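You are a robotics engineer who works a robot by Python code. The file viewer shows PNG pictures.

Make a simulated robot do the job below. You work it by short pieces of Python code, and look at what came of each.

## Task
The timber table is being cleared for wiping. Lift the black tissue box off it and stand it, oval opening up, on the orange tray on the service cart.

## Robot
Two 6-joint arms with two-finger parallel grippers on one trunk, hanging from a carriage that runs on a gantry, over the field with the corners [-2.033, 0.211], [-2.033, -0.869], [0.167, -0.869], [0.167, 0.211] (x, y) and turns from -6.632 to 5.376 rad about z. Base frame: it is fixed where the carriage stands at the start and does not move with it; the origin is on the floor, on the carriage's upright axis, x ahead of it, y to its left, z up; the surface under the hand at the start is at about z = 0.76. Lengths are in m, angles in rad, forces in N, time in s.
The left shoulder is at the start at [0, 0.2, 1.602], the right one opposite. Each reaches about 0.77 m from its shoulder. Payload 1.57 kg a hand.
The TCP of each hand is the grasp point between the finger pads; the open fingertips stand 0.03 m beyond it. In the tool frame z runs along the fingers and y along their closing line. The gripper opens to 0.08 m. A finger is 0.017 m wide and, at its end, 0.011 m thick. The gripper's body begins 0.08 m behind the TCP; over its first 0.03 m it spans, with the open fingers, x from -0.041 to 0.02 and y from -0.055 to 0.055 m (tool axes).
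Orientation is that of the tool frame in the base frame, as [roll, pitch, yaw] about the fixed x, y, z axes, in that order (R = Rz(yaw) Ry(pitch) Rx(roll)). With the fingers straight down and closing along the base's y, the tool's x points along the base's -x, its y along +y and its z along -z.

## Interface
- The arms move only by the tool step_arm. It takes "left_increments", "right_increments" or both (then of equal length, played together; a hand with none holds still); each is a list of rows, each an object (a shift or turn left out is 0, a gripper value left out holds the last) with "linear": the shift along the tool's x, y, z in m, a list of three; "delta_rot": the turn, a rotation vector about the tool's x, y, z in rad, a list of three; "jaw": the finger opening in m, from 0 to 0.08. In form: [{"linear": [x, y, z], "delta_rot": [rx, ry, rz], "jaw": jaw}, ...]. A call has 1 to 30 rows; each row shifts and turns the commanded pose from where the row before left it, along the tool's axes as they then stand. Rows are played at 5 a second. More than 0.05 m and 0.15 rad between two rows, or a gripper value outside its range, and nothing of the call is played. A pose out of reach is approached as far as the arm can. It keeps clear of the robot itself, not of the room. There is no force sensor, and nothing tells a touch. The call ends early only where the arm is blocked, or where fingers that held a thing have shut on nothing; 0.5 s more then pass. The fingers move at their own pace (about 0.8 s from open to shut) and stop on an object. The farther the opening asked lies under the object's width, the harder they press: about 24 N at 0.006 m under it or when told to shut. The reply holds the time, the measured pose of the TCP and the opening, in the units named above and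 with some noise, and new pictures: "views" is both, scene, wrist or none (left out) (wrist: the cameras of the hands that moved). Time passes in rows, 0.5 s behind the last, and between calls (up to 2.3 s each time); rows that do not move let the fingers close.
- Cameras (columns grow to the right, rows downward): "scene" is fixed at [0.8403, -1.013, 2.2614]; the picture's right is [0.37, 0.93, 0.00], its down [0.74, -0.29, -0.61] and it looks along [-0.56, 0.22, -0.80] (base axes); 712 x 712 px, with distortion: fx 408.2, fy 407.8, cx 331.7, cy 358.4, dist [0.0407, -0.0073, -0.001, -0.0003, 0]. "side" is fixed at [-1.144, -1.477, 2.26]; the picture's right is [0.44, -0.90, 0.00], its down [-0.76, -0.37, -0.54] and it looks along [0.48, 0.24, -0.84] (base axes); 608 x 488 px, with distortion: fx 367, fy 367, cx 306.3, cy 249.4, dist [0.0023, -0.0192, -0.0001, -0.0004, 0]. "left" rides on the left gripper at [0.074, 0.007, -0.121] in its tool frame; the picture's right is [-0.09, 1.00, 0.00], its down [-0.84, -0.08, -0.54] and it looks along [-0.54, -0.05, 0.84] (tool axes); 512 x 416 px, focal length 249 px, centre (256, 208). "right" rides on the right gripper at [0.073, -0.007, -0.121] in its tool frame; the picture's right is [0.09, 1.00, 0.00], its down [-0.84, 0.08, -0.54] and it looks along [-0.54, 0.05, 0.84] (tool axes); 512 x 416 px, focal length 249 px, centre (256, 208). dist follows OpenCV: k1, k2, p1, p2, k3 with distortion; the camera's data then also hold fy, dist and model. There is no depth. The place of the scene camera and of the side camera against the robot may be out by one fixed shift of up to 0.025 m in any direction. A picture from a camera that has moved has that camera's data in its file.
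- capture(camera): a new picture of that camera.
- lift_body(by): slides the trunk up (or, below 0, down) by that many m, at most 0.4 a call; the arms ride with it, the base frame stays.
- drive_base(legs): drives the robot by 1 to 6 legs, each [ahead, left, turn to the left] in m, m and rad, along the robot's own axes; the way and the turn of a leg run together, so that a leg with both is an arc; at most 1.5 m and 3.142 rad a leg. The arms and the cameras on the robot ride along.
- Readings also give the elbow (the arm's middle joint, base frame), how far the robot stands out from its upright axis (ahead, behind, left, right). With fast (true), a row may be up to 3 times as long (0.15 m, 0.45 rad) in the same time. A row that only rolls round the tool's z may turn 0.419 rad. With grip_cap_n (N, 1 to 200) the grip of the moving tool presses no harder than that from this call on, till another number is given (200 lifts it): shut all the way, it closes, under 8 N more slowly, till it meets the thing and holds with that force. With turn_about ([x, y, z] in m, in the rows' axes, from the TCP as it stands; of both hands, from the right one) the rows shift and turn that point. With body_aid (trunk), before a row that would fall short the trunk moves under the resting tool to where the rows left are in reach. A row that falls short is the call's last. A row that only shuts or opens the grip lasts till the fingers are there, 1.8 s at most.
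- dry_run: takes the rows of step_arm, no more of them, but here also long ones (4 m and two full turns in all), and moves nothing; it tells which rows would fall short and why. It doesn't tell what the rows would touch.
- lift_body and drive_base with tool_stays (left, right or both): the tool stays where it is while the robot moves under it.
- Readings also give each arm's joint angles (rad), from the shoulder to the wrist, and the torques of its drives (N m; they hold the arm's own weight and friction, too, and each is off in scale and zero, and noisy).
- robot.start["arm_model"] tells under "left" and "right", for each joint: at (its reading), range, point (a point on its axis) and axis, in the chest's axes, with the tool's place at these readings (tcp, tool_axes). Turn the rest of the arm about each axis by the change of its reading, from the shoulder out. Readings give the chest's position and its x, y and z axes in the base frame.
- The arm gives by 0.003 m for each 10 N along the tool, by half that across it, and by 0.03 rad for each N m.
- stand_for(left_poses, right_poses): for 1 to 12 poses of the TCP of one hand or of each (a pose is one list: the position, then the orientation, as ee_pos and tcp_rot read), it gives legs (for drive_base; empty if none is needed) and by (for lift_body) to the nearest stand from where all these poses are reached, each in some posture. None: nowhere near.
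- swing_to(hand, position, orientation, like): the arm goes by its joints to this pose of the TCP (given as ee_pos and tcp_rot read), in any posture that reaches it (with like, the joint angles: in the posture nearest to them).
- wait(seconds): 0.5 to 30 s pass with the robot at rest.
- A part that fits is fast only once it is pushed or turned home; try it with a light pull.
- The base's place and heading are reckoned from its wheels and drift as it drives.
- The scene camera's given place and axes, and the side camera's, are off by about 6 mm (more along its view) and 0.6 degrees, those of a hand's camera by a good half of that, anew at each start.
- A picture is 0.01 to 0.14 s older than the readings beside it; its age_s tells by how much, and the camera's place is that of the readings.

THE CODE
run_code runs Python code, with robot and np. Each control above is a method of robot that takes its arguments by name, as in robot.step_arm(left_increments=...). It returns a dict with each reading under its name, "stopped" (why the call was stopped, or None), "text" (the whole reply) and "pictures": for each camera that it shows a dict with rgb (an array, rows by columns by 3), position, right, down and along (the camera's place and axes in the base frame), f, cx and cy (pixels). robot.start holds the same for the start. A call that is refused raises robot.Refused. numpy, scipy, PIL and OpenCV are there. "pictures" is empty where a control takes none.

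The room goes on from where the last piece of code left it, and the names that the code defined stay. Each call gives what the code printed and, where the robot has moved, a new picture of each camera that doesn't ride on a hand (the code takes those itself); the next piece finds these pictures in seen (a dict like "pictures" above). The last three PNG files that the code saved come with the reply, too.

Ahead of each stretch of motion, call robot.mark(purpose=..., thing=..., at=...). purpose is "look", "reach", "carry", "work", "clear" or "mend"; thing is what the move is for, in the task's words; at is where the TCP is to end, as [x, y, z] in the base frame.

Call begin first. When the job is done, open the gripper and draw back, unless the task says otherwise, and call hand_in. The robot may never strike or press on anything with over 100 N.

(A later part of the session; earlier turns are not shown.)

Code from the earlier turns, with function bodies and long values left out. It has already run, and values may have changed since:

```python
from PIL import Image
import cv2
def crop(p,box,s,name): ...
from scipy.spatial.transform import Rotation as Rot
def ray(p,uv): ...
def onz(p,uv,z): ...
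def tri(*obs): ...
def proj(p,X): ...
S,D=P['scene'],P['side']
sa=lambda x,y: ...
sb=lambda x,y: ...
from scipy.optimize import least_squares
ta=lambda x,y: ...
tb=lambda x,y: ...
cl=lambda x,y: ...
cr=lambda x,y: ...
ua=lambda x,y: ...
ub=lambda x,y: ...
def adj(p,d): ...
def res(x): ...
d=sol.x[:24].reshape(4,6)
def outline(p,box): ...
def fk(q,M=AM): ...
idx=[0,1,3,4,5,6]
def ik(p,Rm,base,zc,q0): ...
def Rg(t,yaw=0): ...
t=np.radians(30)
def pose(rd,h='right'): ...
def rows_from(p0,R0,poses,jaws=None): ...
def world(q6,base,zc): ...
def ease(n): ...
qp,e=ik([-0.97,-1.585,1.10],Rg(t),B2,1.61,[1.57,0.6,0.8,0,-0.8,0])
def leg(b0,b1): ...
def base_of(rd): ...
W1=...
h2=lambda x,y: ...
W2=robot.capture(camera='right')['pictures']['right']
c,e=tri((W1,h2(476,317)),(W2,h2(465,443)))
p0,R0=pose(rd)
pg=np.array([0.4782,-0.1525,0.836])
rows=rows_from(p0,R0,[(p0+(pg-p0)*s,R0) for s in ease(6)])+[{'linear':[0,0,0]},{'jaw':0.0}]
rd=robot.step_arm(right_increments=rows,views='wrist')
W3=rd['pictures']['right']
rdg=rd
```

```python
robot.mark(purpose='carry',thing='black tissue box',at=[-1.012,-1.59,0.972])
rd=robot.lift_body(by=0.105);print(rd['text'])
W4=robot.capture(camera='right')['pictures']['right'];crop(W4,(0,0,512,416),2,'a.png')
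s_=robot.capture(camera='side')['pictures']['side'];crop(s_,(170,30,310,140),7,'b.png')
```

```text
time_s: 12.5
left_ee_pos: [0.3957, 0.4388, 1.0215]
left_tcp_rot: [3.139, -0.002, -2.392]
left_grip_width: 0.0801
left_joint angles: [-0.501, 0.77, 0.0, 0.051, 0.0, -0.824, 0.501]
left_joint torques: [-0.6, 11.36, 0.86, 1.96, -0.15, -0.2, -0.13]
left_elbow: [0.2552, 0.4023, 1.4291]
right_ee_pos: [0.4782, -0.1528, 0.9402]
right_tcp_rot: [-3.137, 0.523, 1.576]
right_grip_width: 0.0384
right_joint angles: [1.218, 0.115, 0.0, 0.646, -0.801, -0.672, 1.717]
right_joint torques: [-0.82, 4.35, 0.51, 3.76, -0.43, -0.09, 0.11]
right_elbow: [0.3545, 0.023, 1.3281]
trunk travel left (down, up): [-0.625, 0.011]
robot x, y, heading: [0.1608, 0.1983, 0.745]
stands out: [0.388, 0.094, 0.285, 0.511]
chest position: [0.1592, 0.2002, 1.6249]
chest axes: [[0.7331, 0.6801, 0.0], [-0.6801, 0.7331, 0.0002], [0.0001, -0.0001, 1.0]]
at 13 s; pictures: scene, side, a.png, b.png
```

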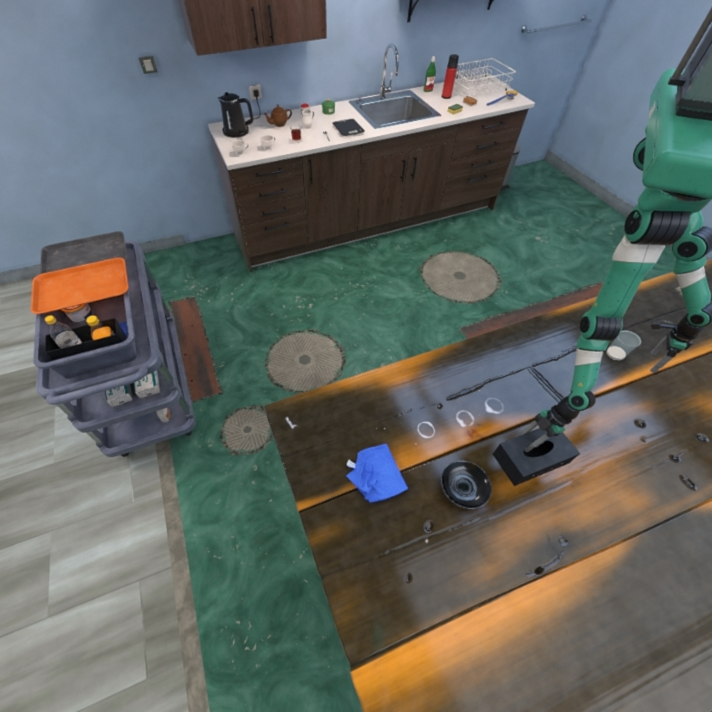

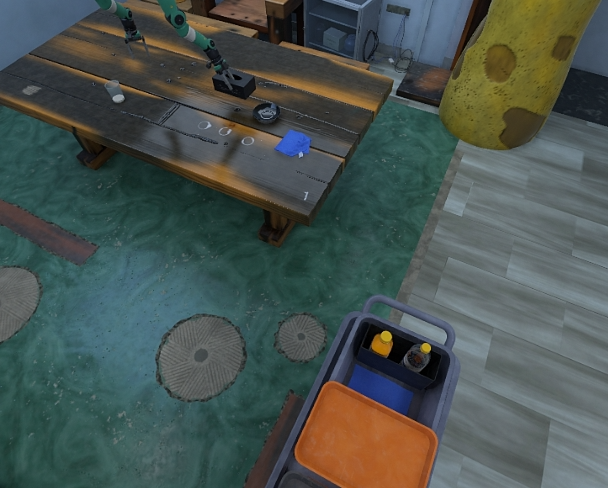

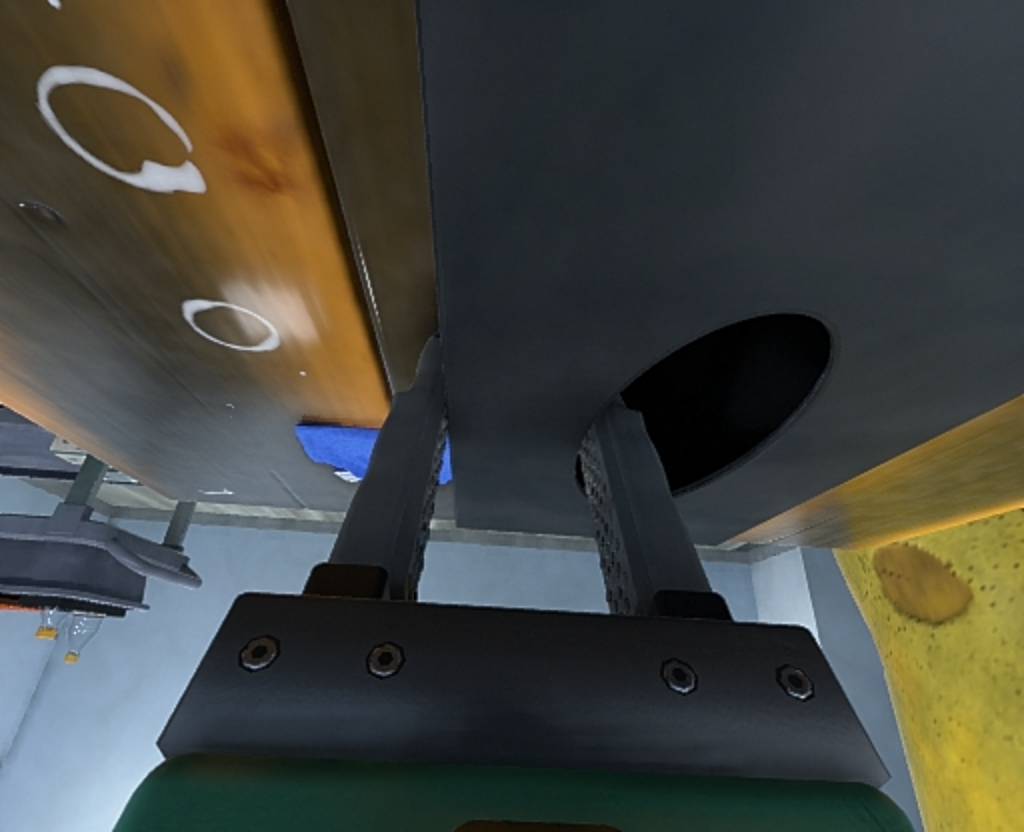

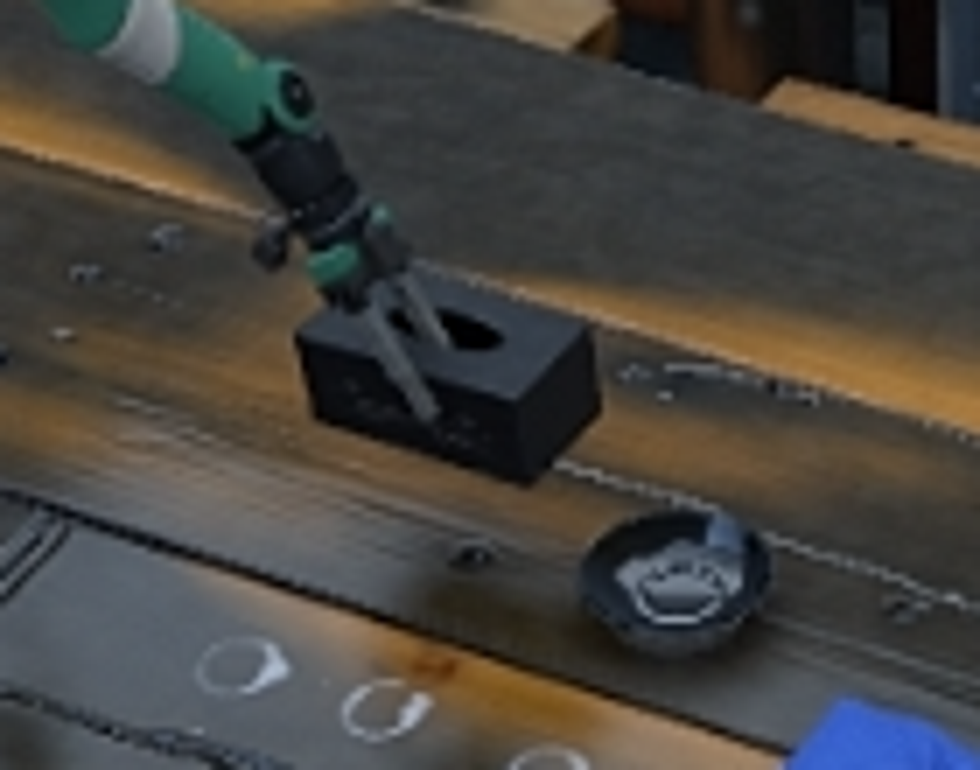

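```python
Bc,zc=base_of(rd)
B2=(-1.028,-0.864,0.08)
qp,e=ik([-1.012,-1.587,zc-0.503],Rg(t),B2,zc,qp);print(qp,e)
q0=np.array(rd['right_joint angles'])[idx]
p0,R0=world(q0,Bc,zc);p1,R1=world(qp,Bc,zc)
yaw1=Rot.from_matrix(R1@Rg(t).T).as_rotvec()[2];print(p0,p1,yaw1)
path=[];q=q0;emax=0
for s in ease(13):
    p=world(q0+(qp-q0)*s,Bc,zc)[0];p[:2]=(p0+(p1-p0)*s)[:2];p[2]+=0.008*np.sin(np.pi*s)
    Rm=Rg(t,yaw1*s);q,e=ik(p,Rm,Bc,zc,q);emax=max(emax,e);print(p,q,e);path.append((p,Rm))
rows=rows_from(p0,Rg(t),path)
dr=robot.dry_run(right_increments=rows)['text'];print(dr)
if 'every row is in reach' in dr and emax<1e-3:
    robot.mark(purpose='carry',thing='black tissue box',at=[-1.012,-1.587,0.972])
    rd=robot.step_arm(right_increments=rows,views='wrist');print(rd['text'])
    if rd['stopped'] is None and rd['right_ee_pos'][2]>1.11 and abs(rd['right_grip_width']-0.0384)<0.001:
        Bm=(-0.72,-0.42,0.08);Bc,zc=base_of(rd)
        legs=[leg(Bc,Bm),leg(Bm,B2)];print(legs)
        rd=robot.drive_base(legs=legs);print(rd['text'])
    W5=robot.capture(camera='right')['pictures']['right'];crop(W5,(0,0,512,416),2,'a.png')
```

```text
[ 1.6508  0.5343  0.9024  0.0002 -0.913  -0.0002] 0.0
[ 0.4784 -0.1521  0.9398] [ 0.6196 -0.3575  1.1219] 0.6679121936189873
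[ 0.4827 -0.1583  0.9438] [ 1.2416  0.11    0.6824 -0.7755 -0.6711  1.6478] 0.0
[ 0.4912 -0.1708  0.9521] [ 1.2835  0.1077  0.741  -0.7278 -0.671   1.5151] 0.0
[ 0.504  -0.1895  0.9651] [ 1.3409  0.1136  0.8136 -0.6506 -0.6732  1.3213] 0.0
[ 0.5169 -0.2081  0.9789] [ 1.3923  0.1291  0.8712 -0.5683 -0.6804  1.1339] 0.0
[ 0.5297 -0.2268  0.9935] [ 1.4383  0.1531  0.916  -0.4839 -0.6937  0.9543] 0.0
[ 0.5425 -0.2455  1.0087] [ 1.4795  0.185   0.9488 -0.4004 -0.7133  0.7845] 0.0
[ 0.5554 -0.2642  1.0248] [ 1.5164  0.2243  0.9703 -0.3202 -0.7387  0.6257] 0.0
[ 0.5682 -0.2828  1.0417] [ 1.5494  0.271   0.9808 -0.2449 -0.769   0.4787] 0.0
[ 0.581  -0.3015  1.0597] [ 1.579   0.3249  0.9801 -0.1753 -0.8031  0.3434] 0.0
[ 0.5939 -0.3202  1.079 ] [ 1.6056  0.3863  0.9679 -0.1114 -0.8396  0.2191] 0.0
[ 0.6067 -0.3389  1.0996] [ 1.6294  0.4558  0.9428 -0.0532 -0.877   0.105 ] 0.0
[ 0.6153 -0.3513  1.1143] [ 1.6439  0.507   0.9178 -0.0171 -0.9013  0.034 ] 0.0
[ 0.6196 -0.3575  1.1219] [ 1.6508  0.5343  0.9024  0.0002 -0.913  -0.0002] 0.0
every row is in reach
time_s: 15.7
left_ee_pos: [0.3958, 0.4389, 1.0217]
left_tcp_rot: [3.139, -0.002, -2.392]
left_grip_width: 0.0801
left_joint angles: [-0.501, 0.771, 0.0, 0.049, 0.0, -0.822, 0.501]
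left_joint torques: [-0.33, 11.29, 0.71, 1.76, -0.15, -0.1, -0.15]
left_elbow: [0.2552, 0.4023, 1.4291]
right_ee_pos: [0.6195, -0.3584, 1.1225]
right_tcp_rot: [3.14, 0.524, 2.237]
right_grip_width: 0.0384
right_joint angles: [1.649, 0.529, 0.0, 0.911, -0.003, -0.915, 0.007]
right_joint torques: [-1.59, 10.22, 0.59, 6.76, 0.11, 1.02, 0.11]
right_elbow: [0.4041, -0.0875, 1.3824]
right joints allow a turn about the tool's z of: [2.967, -2.967]
trunk travel left (down, up): [-0.625, 0.011]
robot x, y, heading: [0.1608, 0.1983, 0.745]
stands out: [0.388, 0.094, 0.285, 0.745]
chest position: [0.1592, 0.2002, 1.6249]
chest axes: [[0.7331, 0.6801, 0.0], [-0.6801, 0.7331, 0.0003], [0.0002, -0.0002, 1.0]]
[[-1.0742627693282394, -0.21820475355238203, -0.6679121936050494], [-0.3424970496635195, -0.41796623185585785, 0.0]]
time_s: 24.1
left_ee_pos: [-0.7083, -0.8232, 1.0226]
left_tcp_rot: [3.138, -0.002, -3.086]
left_grip_width: 0.0801
left_joint angles: [-0.501, 0.771, 0.0, 0.049, 0.0, -0.822, 0.501]
left_joint torques: [-0.12, 11.39, 0.62, 2.01, -0.02, -0.2, -0.2]
left_elbow: [-0.8455, -0.7603, 1.4299]
right_ee_pos: [-1.0447, -1.5807, 1.1225]
right_tcp_rot: [-3.14, 0.525, 1.546]
right_grip_width: 0.0384
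right_joint angles: [1.648, 0.529, 0.0, 0.909, -0.005, -0.911, 0.007]
right_joint torques: [-1.41, 10.52, 0.42, 6.97, 0.09, 1.19, 0.18]
right_elbow: [-1.037, -1.2376, 1.3816]
trunk travel left (down, up): [-0.625, 0.011]
robot x, y, heading: [-1.0424, -0.859, 0.049]
stands out: [0.388, 0.094, 0.285, 0.745]
chest position: [-1.0437, -0.8585, 1.6258]
chest axes: [[0.9985, 0.0553, 0.0001], [-0.0553, 0.9985, 0.0004], [-0.0001, -0.0004, 1.0]]
cut short: leg 1
at 24 s; pictures: scene, side, a.png
```

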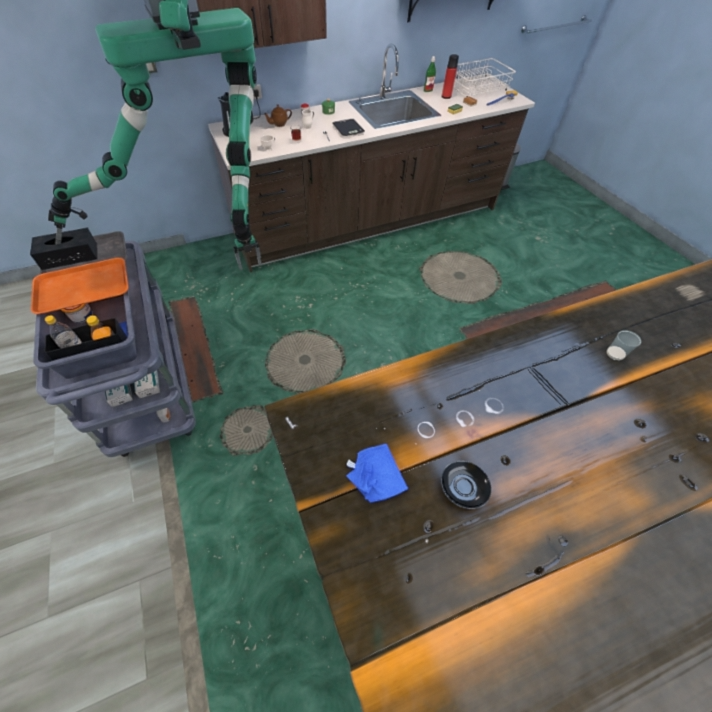

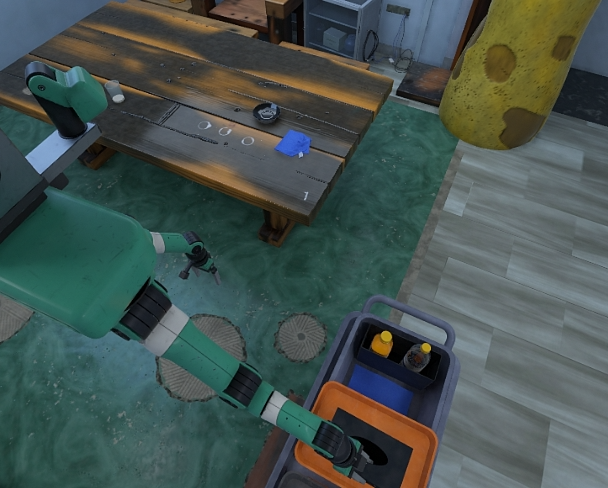

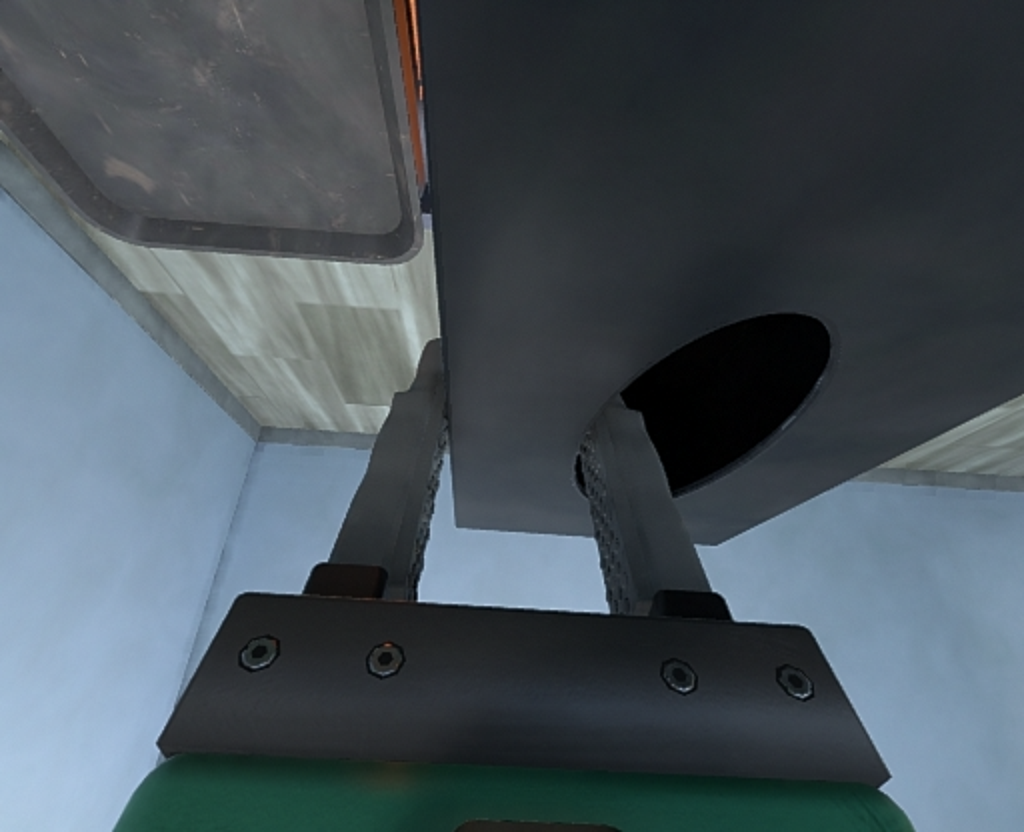

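```python
pG,RG=pose(rdg)
boxw=np.array([[x,y,z] for z in (0.761,0.844) for x,y in [(0.4595,-0.2607),(0.5843,-0.2607),(0.5843,-0.036),(0.4595,-0.036)]])
boxt=(boxw-pG)@RG
def avg(cam,n=5):
    ps=[robot.capture(camera=cam)['pictures'][cam] for _ in range(n)];p=dict(ps[0]);p['rgb']=np.mean([x['rgb'] for x in ps],0).astype(np.uint8);return p
S5=adj(seen['scene'],d[0]);D5=adj(seen['side'],d[1])
def over(p,box,s,pts,name,gam=0.7):
    g=(255*(p['rgb']/255.)**gam).astype(np.uint8)
    im=np.array(Image.fromarray(g).crop(box).resize(((box[2]-box[0])*s,(box[3]-box[1])*s),Image.BICUBIC))
    uv=(proj(p,pts)-box[:2]+.5)*s-.5
    for u in uv: cv2.circle(im,(int(round(u[0])),int(round(u[1]))),3,(0,255,0),-1)
    Image.fromarray(im).save(name);return uv
p5,R5=pose(rd);bw=p5+boxt@R5.T
print(over(S5,(20,210,140,320),9,bw,'a.png').round())
print(over(D5,(285,370,445,488),7,bw,'b.png').round())
over(W5,(150,0,260,140),7,bw,'c.png')
```

```text
[[205. 391.]
 [191. 546.]
 [691. 447.]
 [686. 300.]
 [105. 251.]
 [ 86. 406.]
 [608. 308.]
 [606. 161.]]
[[752. 872.]
 [860. 554.]
 [369. 284.]
 [241. 572.]
 [796. 877.]
 [909. 537.]
 [383. 250.]
 [246. 556.]]
at 24 s; pictures: a.png, b.png, c.png
```

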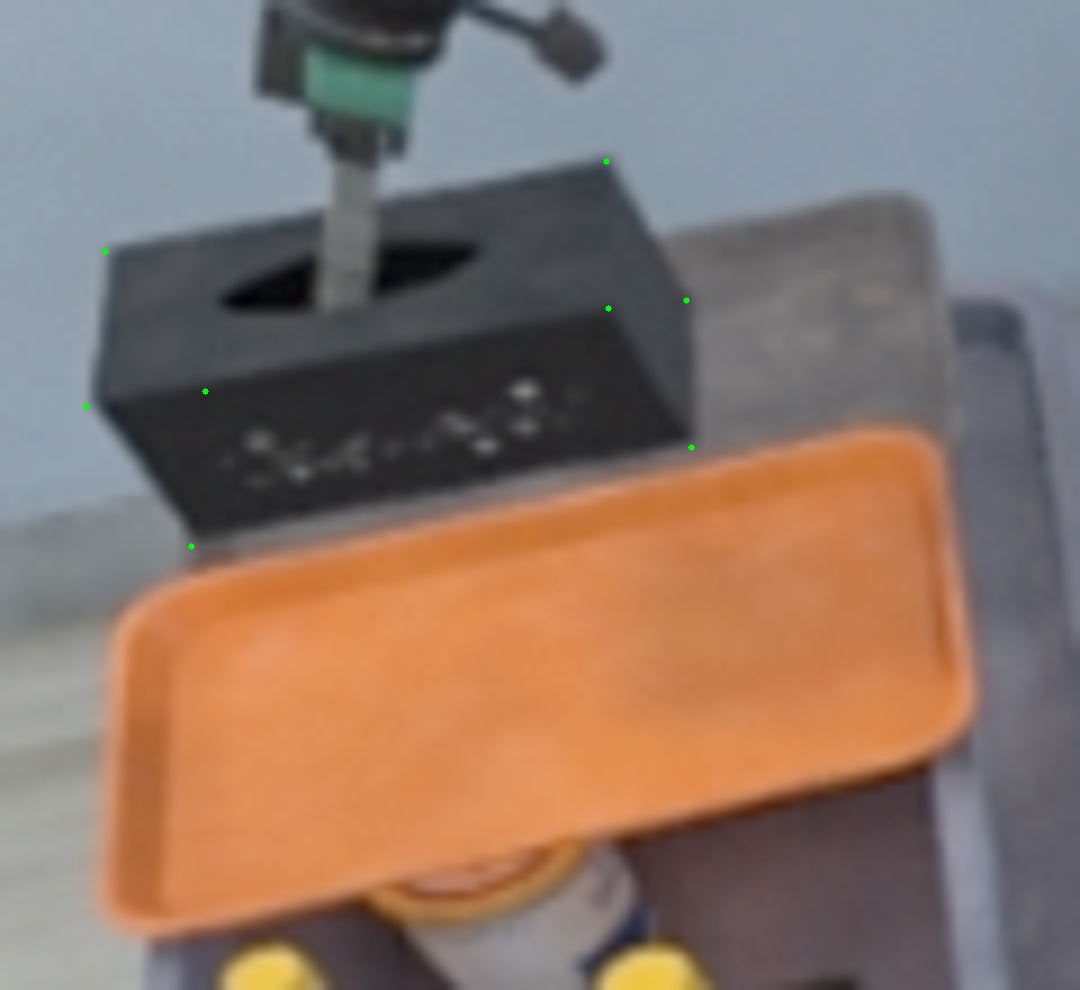

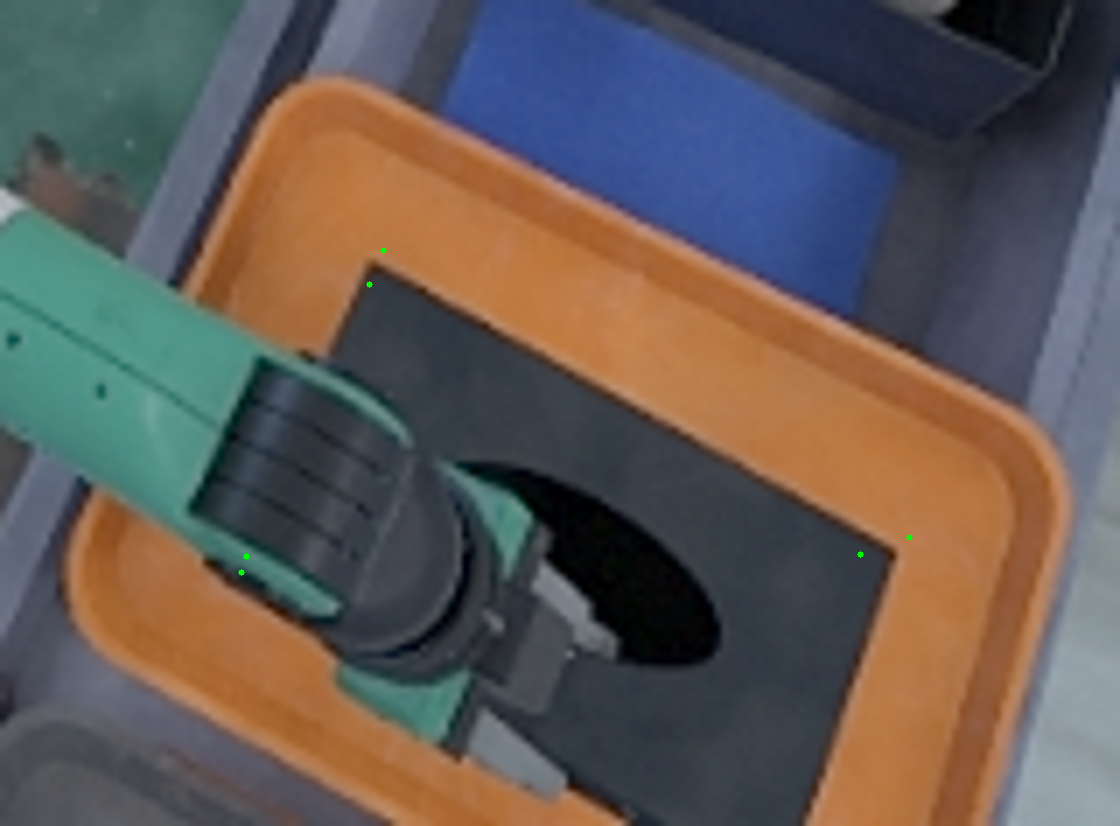

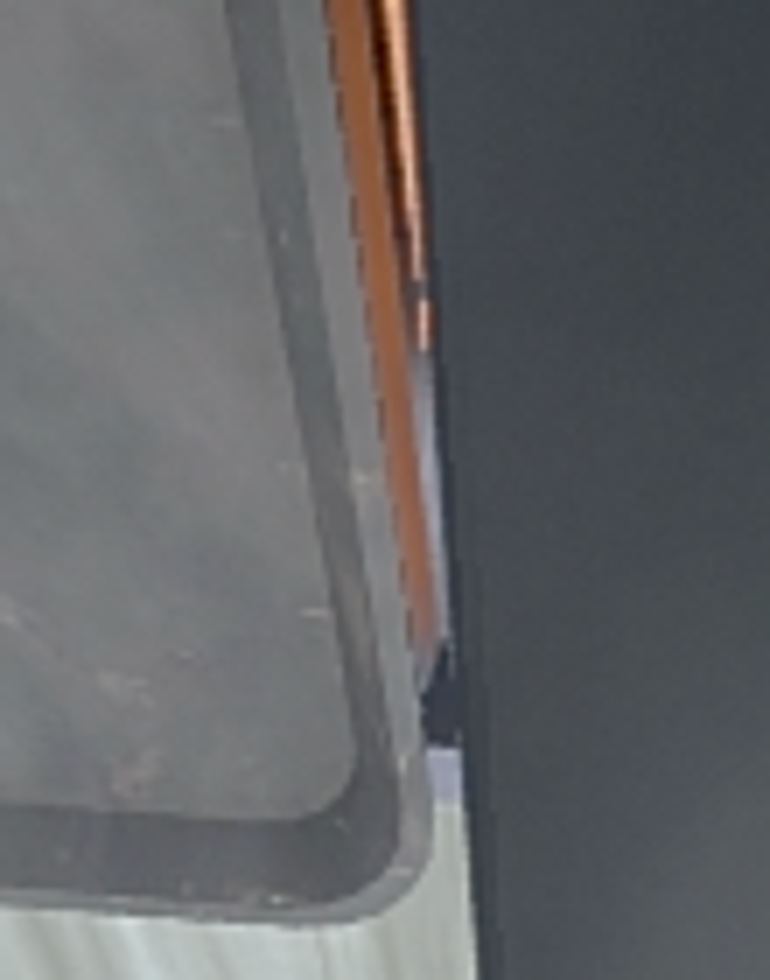

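```python
va=lambda x,y:(20+(x+.5)/9-.5,210+(y+.5)/9-.5)
vb=lambda x,y:(285+(x+.5)/7-.5,370+(y+.5)/7-.5)
def shifted(p,pairs):
    f=lambda x:np.r_[np.concatenate([proj(adj(p,np.r_[x,0,0,0]),X)[0]-uv for X,uv in pairs]),x/0.02]
    x=least_squares(f,np.zeros(3)).x;print(x);return adj(p,np.r_[x,0,0,0]),x
S6,xs=shifted(S5,[(bw[4],va(109,249)),(bw[5],va(90,404)),(bw[7],va(609,158)),(bw[1],va(193,541)),(bw[2],va(694,442))])
D6,xd=shifted(D5,[(bw[5],vb(897,553)),(bw[6],vb(371,263))])
D6s=dict(D6);D6s['rgb']=D['rgb']
from scipy.ndimage import map_coordinates
def rect(p,z):
    xs_=np.arange(-1.16,-0.79,0.001);ys=np.arange(-1.83,-1.36,0.001);X,Y=np.meshgrid(xs_,ys,indexing='ij')
    uv=proj(p,np.c_[X.ravel(),Y.ravel(),np.full(X.size,z)])
    return xs_,ys,np.stack([map_coordinates(p['rgb'][...,k].astype(float),[uv[:,1],uv[:,0]],order=1).reshape(X.shape) for k in range(3)],-1)
z0=0.915
xs_,ys,A=rect(S6,z0);_,_,Bm_=rect(D6s,z0)
Image.fromarray(np.hstack([A,np.clip(Bm_*1.3,0,255)]).astype(np.uint8)).resize((1880,740),Image.BICUBIC).save('a.png')
sel=(ys>-1.56)&(ys<-1.46)
a=A[:,sel].mean(1);b=Bm_[:,sel].mean(1)
for i in range(0,len(xs_),2):
    if -1.122<xs_[i]<-1.035 or -0.86<xs_[i]<-0.805: print(round(xs_[i],3),a[i].round(),b[i].round())
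print('slope scene',(S6['position'][0]+1.08)/(S6['position'][2]-z0),'side',(D6['position'][0]+1.08)/(D6['position'][2]-z0))
```

```text
[ 0.0021 -0.0015  0.    ]
[ 0.0069 -0.0023  0.0012]
-1.12 [107.  78.  68.] [45. 39. 44.]
-1.118 [115.  81.  68.] [46. 43. 50.]
-1.116 [126.  84.  68.] [47. 46. 55.]
-1.114 [137.  89.  69.] [50. 49. 59.]
-1.112 [148.  93.  69.] [53. 52. 63.]
-1.11 [158.  97.  69.] [56. 55. 66.]
-1.108 [167.  99.  67.] [61. 56. 64.]
-1.106 [173.  99.  64.] [70. 56. 58.]
-1.104 [177.  98.  59.] [96. 66. 56.]
-1.102 [178.  95.  53.] [139.  92.  67.]
-1.1 [179.  93.  48.] [165. 103.  65.]
-1.098 [180.  90.  43.] [171. 100.  54.]
-1.096 [180.  88.  39.] [167.  92.  42.]
-1.094 [180.  86.  36.] [160.  83.  32.]
-1.092 [179.  85.  34.] [158.  80.  29.]
-1.09 [179.  84.  32.] [158.  80.  29.]
-1.088 [179.  83.  31.] [157.  79.  29.]
-1.086 [179.  83.  30.] [155.  79.  29.]
-1.084 [179.  83.  30.] [156.  80.  31.]
-1.082 [179.  83.  30.] [158.  83.  36.]
-1.08 [179.  83.  30.] [158.  85.  39.]
-1.078 [180.  83.  31.] [159.  85.  39.]
-1.076 [180.  84.  32.] [160.  86.  40.]
-1.074 [181.  85.  33.] [162.  87.  41.]
-1.072 [182.  86.  35.] [163.  88.  41.]
-1.07 [184.  89.  37.] [165.  89.  42.]
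-1.068 [186.  91.  40.] [166.  90.  42.]
-1.066 [188.  93.  42.] [167.  90.  42.]
-1.064 [190.  95.  44.] [167.  91.  42.]
-1.062 [191.  96.  46.] [168.  91.  43.]
-1.06 [191.  97.  47.] [168.  92.  43.]
-1.058 [192.  97.  48.] [169.  92.  44.]
-1.056 [192.  97.  48.] [169.  93.  45.]
-1.054 [192.  97.  49.] [169.  93.  45.]
-1.052 [191.  98.  49.] [169.  94.  46.]
-1.05 [191.  97.  49.] [169.  94.  46.]
-1.048 [191.  97.  49.] [169.  94.  46.]
-1.046 [191.  97.  49.] [170.  95.  46.]
-1.044 [190.  97.  50.] [170.  95.  47.]
-1.042 [190.  97.  50.] [170.  96.  48.]
-1.04 [190.  97.  50.] [171.  97.  49.]
-1.038 [189.  98.  50.] [170.  97.  50.]
-1.036 [188.  98.  50.] [171.  97.  50.]
-0.858 [215. 109.  50.] [166.  90.  41.]
-0.856 [215. 109.  50.] [165.  88.  40.]
-0.854 [215. 109.  50.] [164.  88.  40.]
-0.852 [215. 110.  51.] [163.  87.  40.]
-0.85 [215. 110.  52.] [163.  87.  40.]
-0.848 [215. 110.  52.] [162.  86.  40.]
-0.846 [215. 111.  53.] [156.  81.  36.]
-0.844 [214. 111.  54.] [149.  73.  30.]
-0.842 [212. 111.  56.] [144.  69.  27.]
-0.84 [210. 111.  57.] [144.  69.  28.]
-0.838 [205. 110.  58.] [145.  70.  29.]
-0.836 [199. 107.  59.] [145.  70.  29.]
-0.834 [189. 102.  57.] [145.  70.  29.]
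-0.832 [175.  95.  53.] [146.  70.  29.]
-0.83 [158.  85.  47.] [150.  74.  33.]
-0.828 [138.  72.  39.] [157.  84.  43.]
-0.826 [117.  59.  31.] [163.  94.  59.]
-0.824 [97. 46. 23.] [156.  98.  75.]
-0.822 [80. 36. 17.] [129.  86.  81.]
-0.82 [66. 28. 14.] [86. 61. 76.]
-0.818 [56. 24. 14.] [52. 43. 77.]
-0.816 [50. 23. 15.] [37. 41. 89.]
-0.814 [47. 24. 19.] [ 33.  44. 100.]
-0.812 [46. 25. 22.] [ 31.  46. 105.]
-0.81 [46. 27. 25.] [ 30.  47. 107.]
-0.808 [46. 29. 28.] [ 30.  47. 108.]
-0.806 [47. 30. 29.] [ 30.  48. 109.]
slope scene 1.4357984706413358 side -0.044418772218159444
at 24 s; pictures: a.png
```

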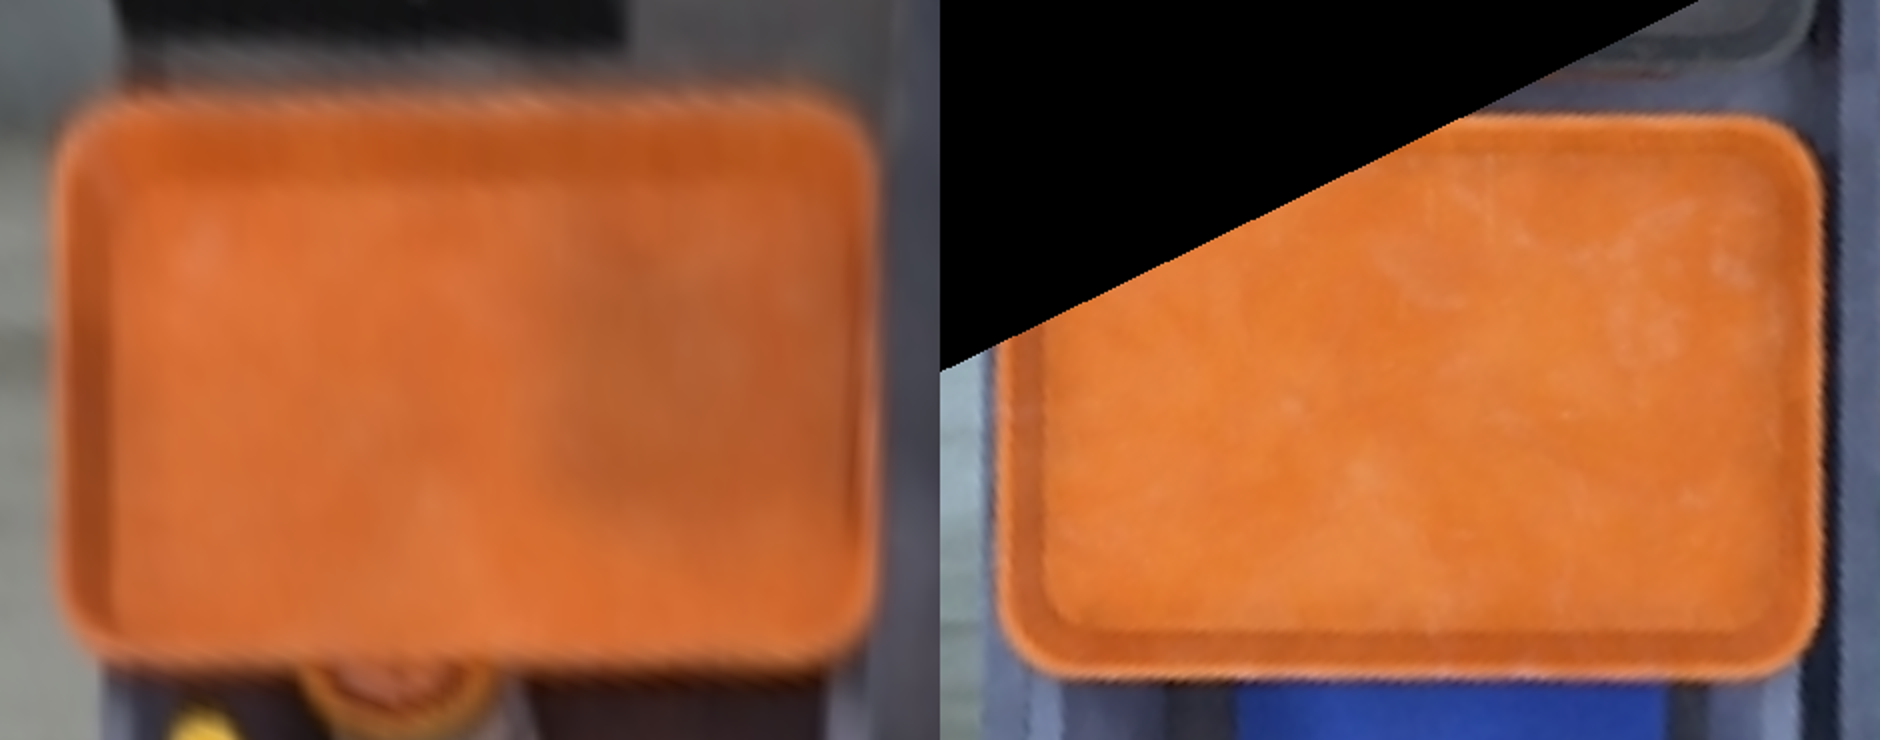

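```python
robot.mark(purpose='carry',thing='black tissue box',at=[-1.007,-1.586,0.979])
rd=robot.lift_body(by=-0.118);print(rd['text'])
S7=adj(adj(avg('scene',3),d[0]),np.r_[xs,0,0,0]);D7=adj(adj(avg('side',1),d[1]),np.r_[xd,0,0,0])
p7,R7=pose(rd);bw=p7+boxt@R7.T;print(bw)
print(over(S7,(20,210,140,320),9,bw,'a.png').round())
print(over(D7,(285,370,445,488),7,bw,'b.png').round())
W7=robot.capture(camera='right')['pictures']['right'];crop(W7,(0,0,512,416),2,'c.png')
```

```text
time_s: 26.0
left_ee_pos: [-0.7092, -0.8244, 0.9029]
left_tcp_rot: [3.138, -0.002, -3.086]
left_grip_width: 0.0801
left_joint angles: [-0.499, 0.775, 0.0, 0.044, 0.0, -0.82, 0.499]
left_joint torques: [-0.21, 11.37, 0.68, 1.88, -0.11, -0.07, -0.17]
left_elbow: [-0.8434, -0.7622, 1.3141]
right_ee_pos: [-1.0462, -1.5804, 1.0043]
right_tcp_rot: [-3.14, 0.525, 1.546]
right_grip_width: 0.0384
right_joint angles: [1.649, 0.524, 0.0, 0.918, -0.003, -0.916, 0.005]
right_joint torques: [-1.1, 10.87, 0.48, 6.2, 0.22, 1.13, 0.16]
right_elbow: [-1.0364, -1.2402, 1.2609]
trunk travel left (down, up): [-0.507, 0.129]
robot x, y, heading: [-1.0426, -0.8592, 0.049]
stands out: [0.388, 0.094, 0.285, 0.744]
chest position: [-1.0445, -0.858, 1.5071]
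chest axes: [[0.9985, 0.0552, 0.0], [-0.0552, 0.9985, 0.0002], [0.0001, -0.0002, 1.0]]
[[-1.0681 -1.6883  0.9303]
 [-0.9433 -1.6914  0.9304]
 [-0.9376 -1.4668  0.9302]
 [-1.0624 -1.4636  0.9301]
 [-1.0682 -1.6882  1.0133]
 [-0.9434 -1.6913  1.0134]
 [-0.9377 -1.4667  1.0132]
 [-1.0624 -1.4635  1.0131]]
[[339. 568.]
 [330. 721.]
 [801. 623.]
 [793. 477.]
 [249. 442.]
 [237. 596.]
 [727. 498.]
 [721. 351.]]
[[686. 883.]
 [789. 591.]
 [340. 341.]
 [221. 607.]
 [722. 888.]
 [829. 578.]
 [351. 313.]
 [224. 595.]]
at 26 s; pictures: scene, side, a.png, b.png, c.png
```

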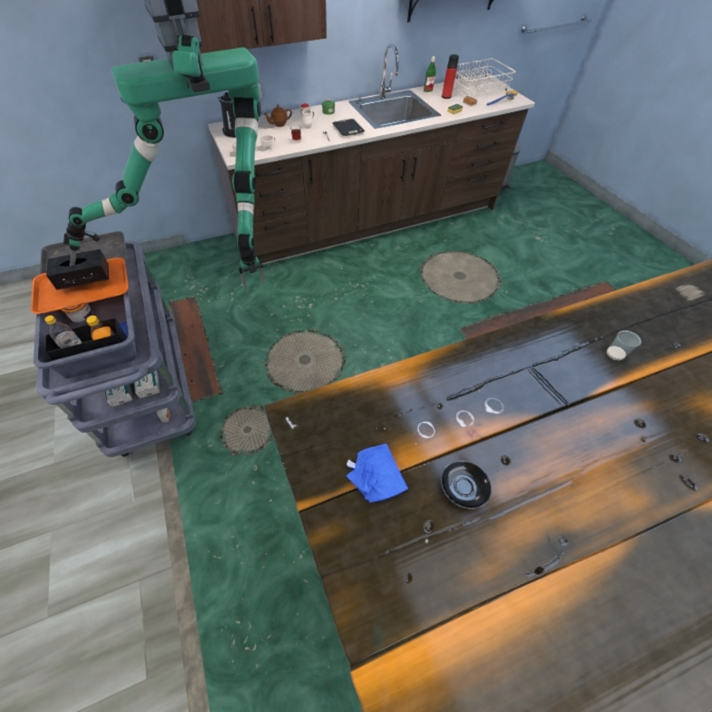

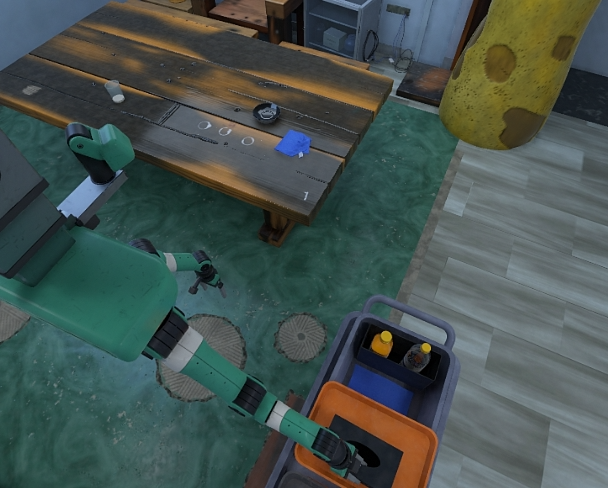

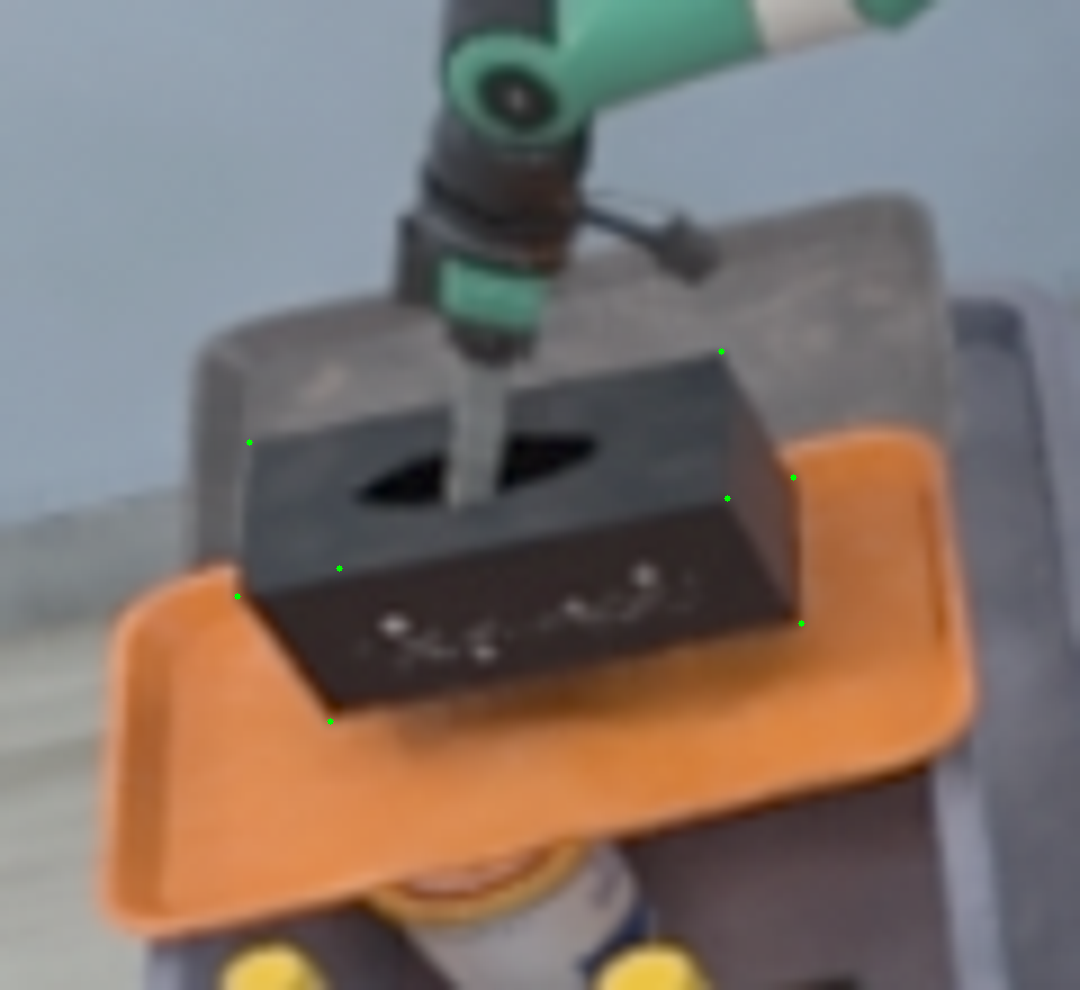

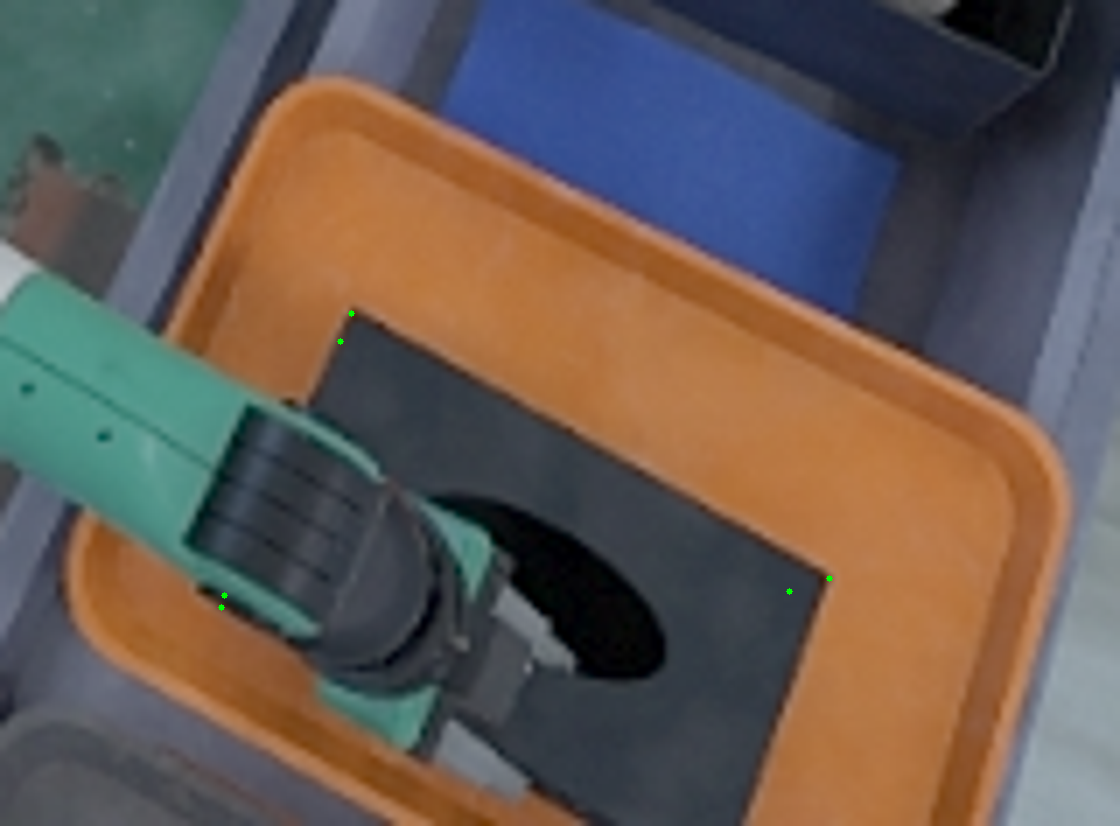

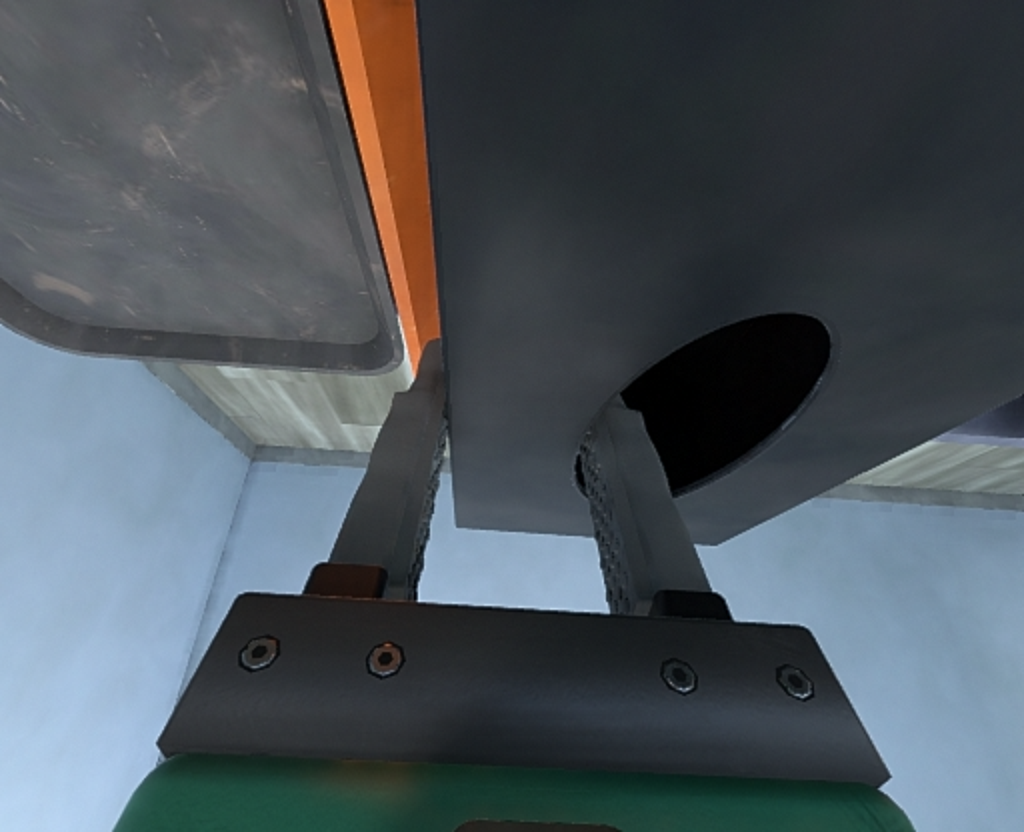

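```python
print('rim by hand camera',onz(W7,h2(324,2),.921),onz(W7,h2(398,310),.921))
pp=np.array([-1.006,-1.585,0.9785])
sxy=[.12,.35,.62,.85,.97,1,1,1,1];sz=[.04,.13,.27,.43,.59,.73,.84,.93,1]
yaw7=Rot.from_matrix(R7@Rg(t).T).as_rotvec()[2]
path=[(p7+(pp-p7)*[a,a,b],Rot.from_euler('z',-yaw7*a).as_matrix()@R7) for a,b in zip(sxy,sz)]
rows=rows_from(p7,R7,path)
dr=robot.dry_run(right_increments=rows)['text'];print(dr)
if 'every row is in reach' in dr:
    robot.mark(purpose='carry',thing='black tissue box',at=pp.tolist())
    rd=robot.step_arm(right_increments=rows,views='both');print(rd['text'])
    S8=adj(adj(avg('scene',1),d[0]),np.r_[xs,0,0,0])
    p8,R8=pose(rd);bw=p8+boxt@R8.T
    over(S8,(20,210,140,320),9,bw,'a.png')
    W8=rd['pictures']['right'];crop(W8,(0,0,512,416),2,'c.png')
```

```text
rim by hand camera [-1.1031 -1.5231  0.921 ] [-1.1027 -1.645   0.921 ]
every row is in reach
time_s: 28.3
left_ee_pos: [-0.7093, -0.8243, 0.9027]
left_tcp_rot: [3.138, -0.002, -3.086]
left_grip_width: 0.0801
left_joint angles: [-0.499, 0.771, 0.0, 0.049, 0.0, -0.822, 0.499]
left_joint torques: [-0.23, 11.3, 0.76, 1.91, -0.14, -0.15, -0.15]
left_elbow: [-0.8427, -0.7602, 1.3134]
right_ee_pos: [-1.0054, -1.5848, 0.9768]
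right_tcp_rot: [-3.14, 0.524, 1.568]
right_grip_width: 0.0384
right_joint angles: [1.559, 0.63, 0.0, 0.6, -0.058, -0.71, 0.105]
right_joint torques: [-1.34, 11.66, 0.41, 5.76, 0.04, 1.19, 0.18]
right_elbow: [-1.0198, -1.2619, 1.2833]
right joints allow a turn about the tool's z of: [2.793, -2.967]
trunk travel left (down, up): [-0.507, 0.129]
robot x, y, heading: [-1.0426, -0.8592, 0.049]
stands out: [0.388, 0.094, 0.285, 0.751]
chest position: [-1.0445, -0.858, 1.5073]
chest axes: [[0.9985, 0.0552, 0.0], [-0.0552, 0.9985, 0.0002], [0.0, -0.0002, 1.0]]
at 28 s; pictures: scene, side, a.png, c.png
```

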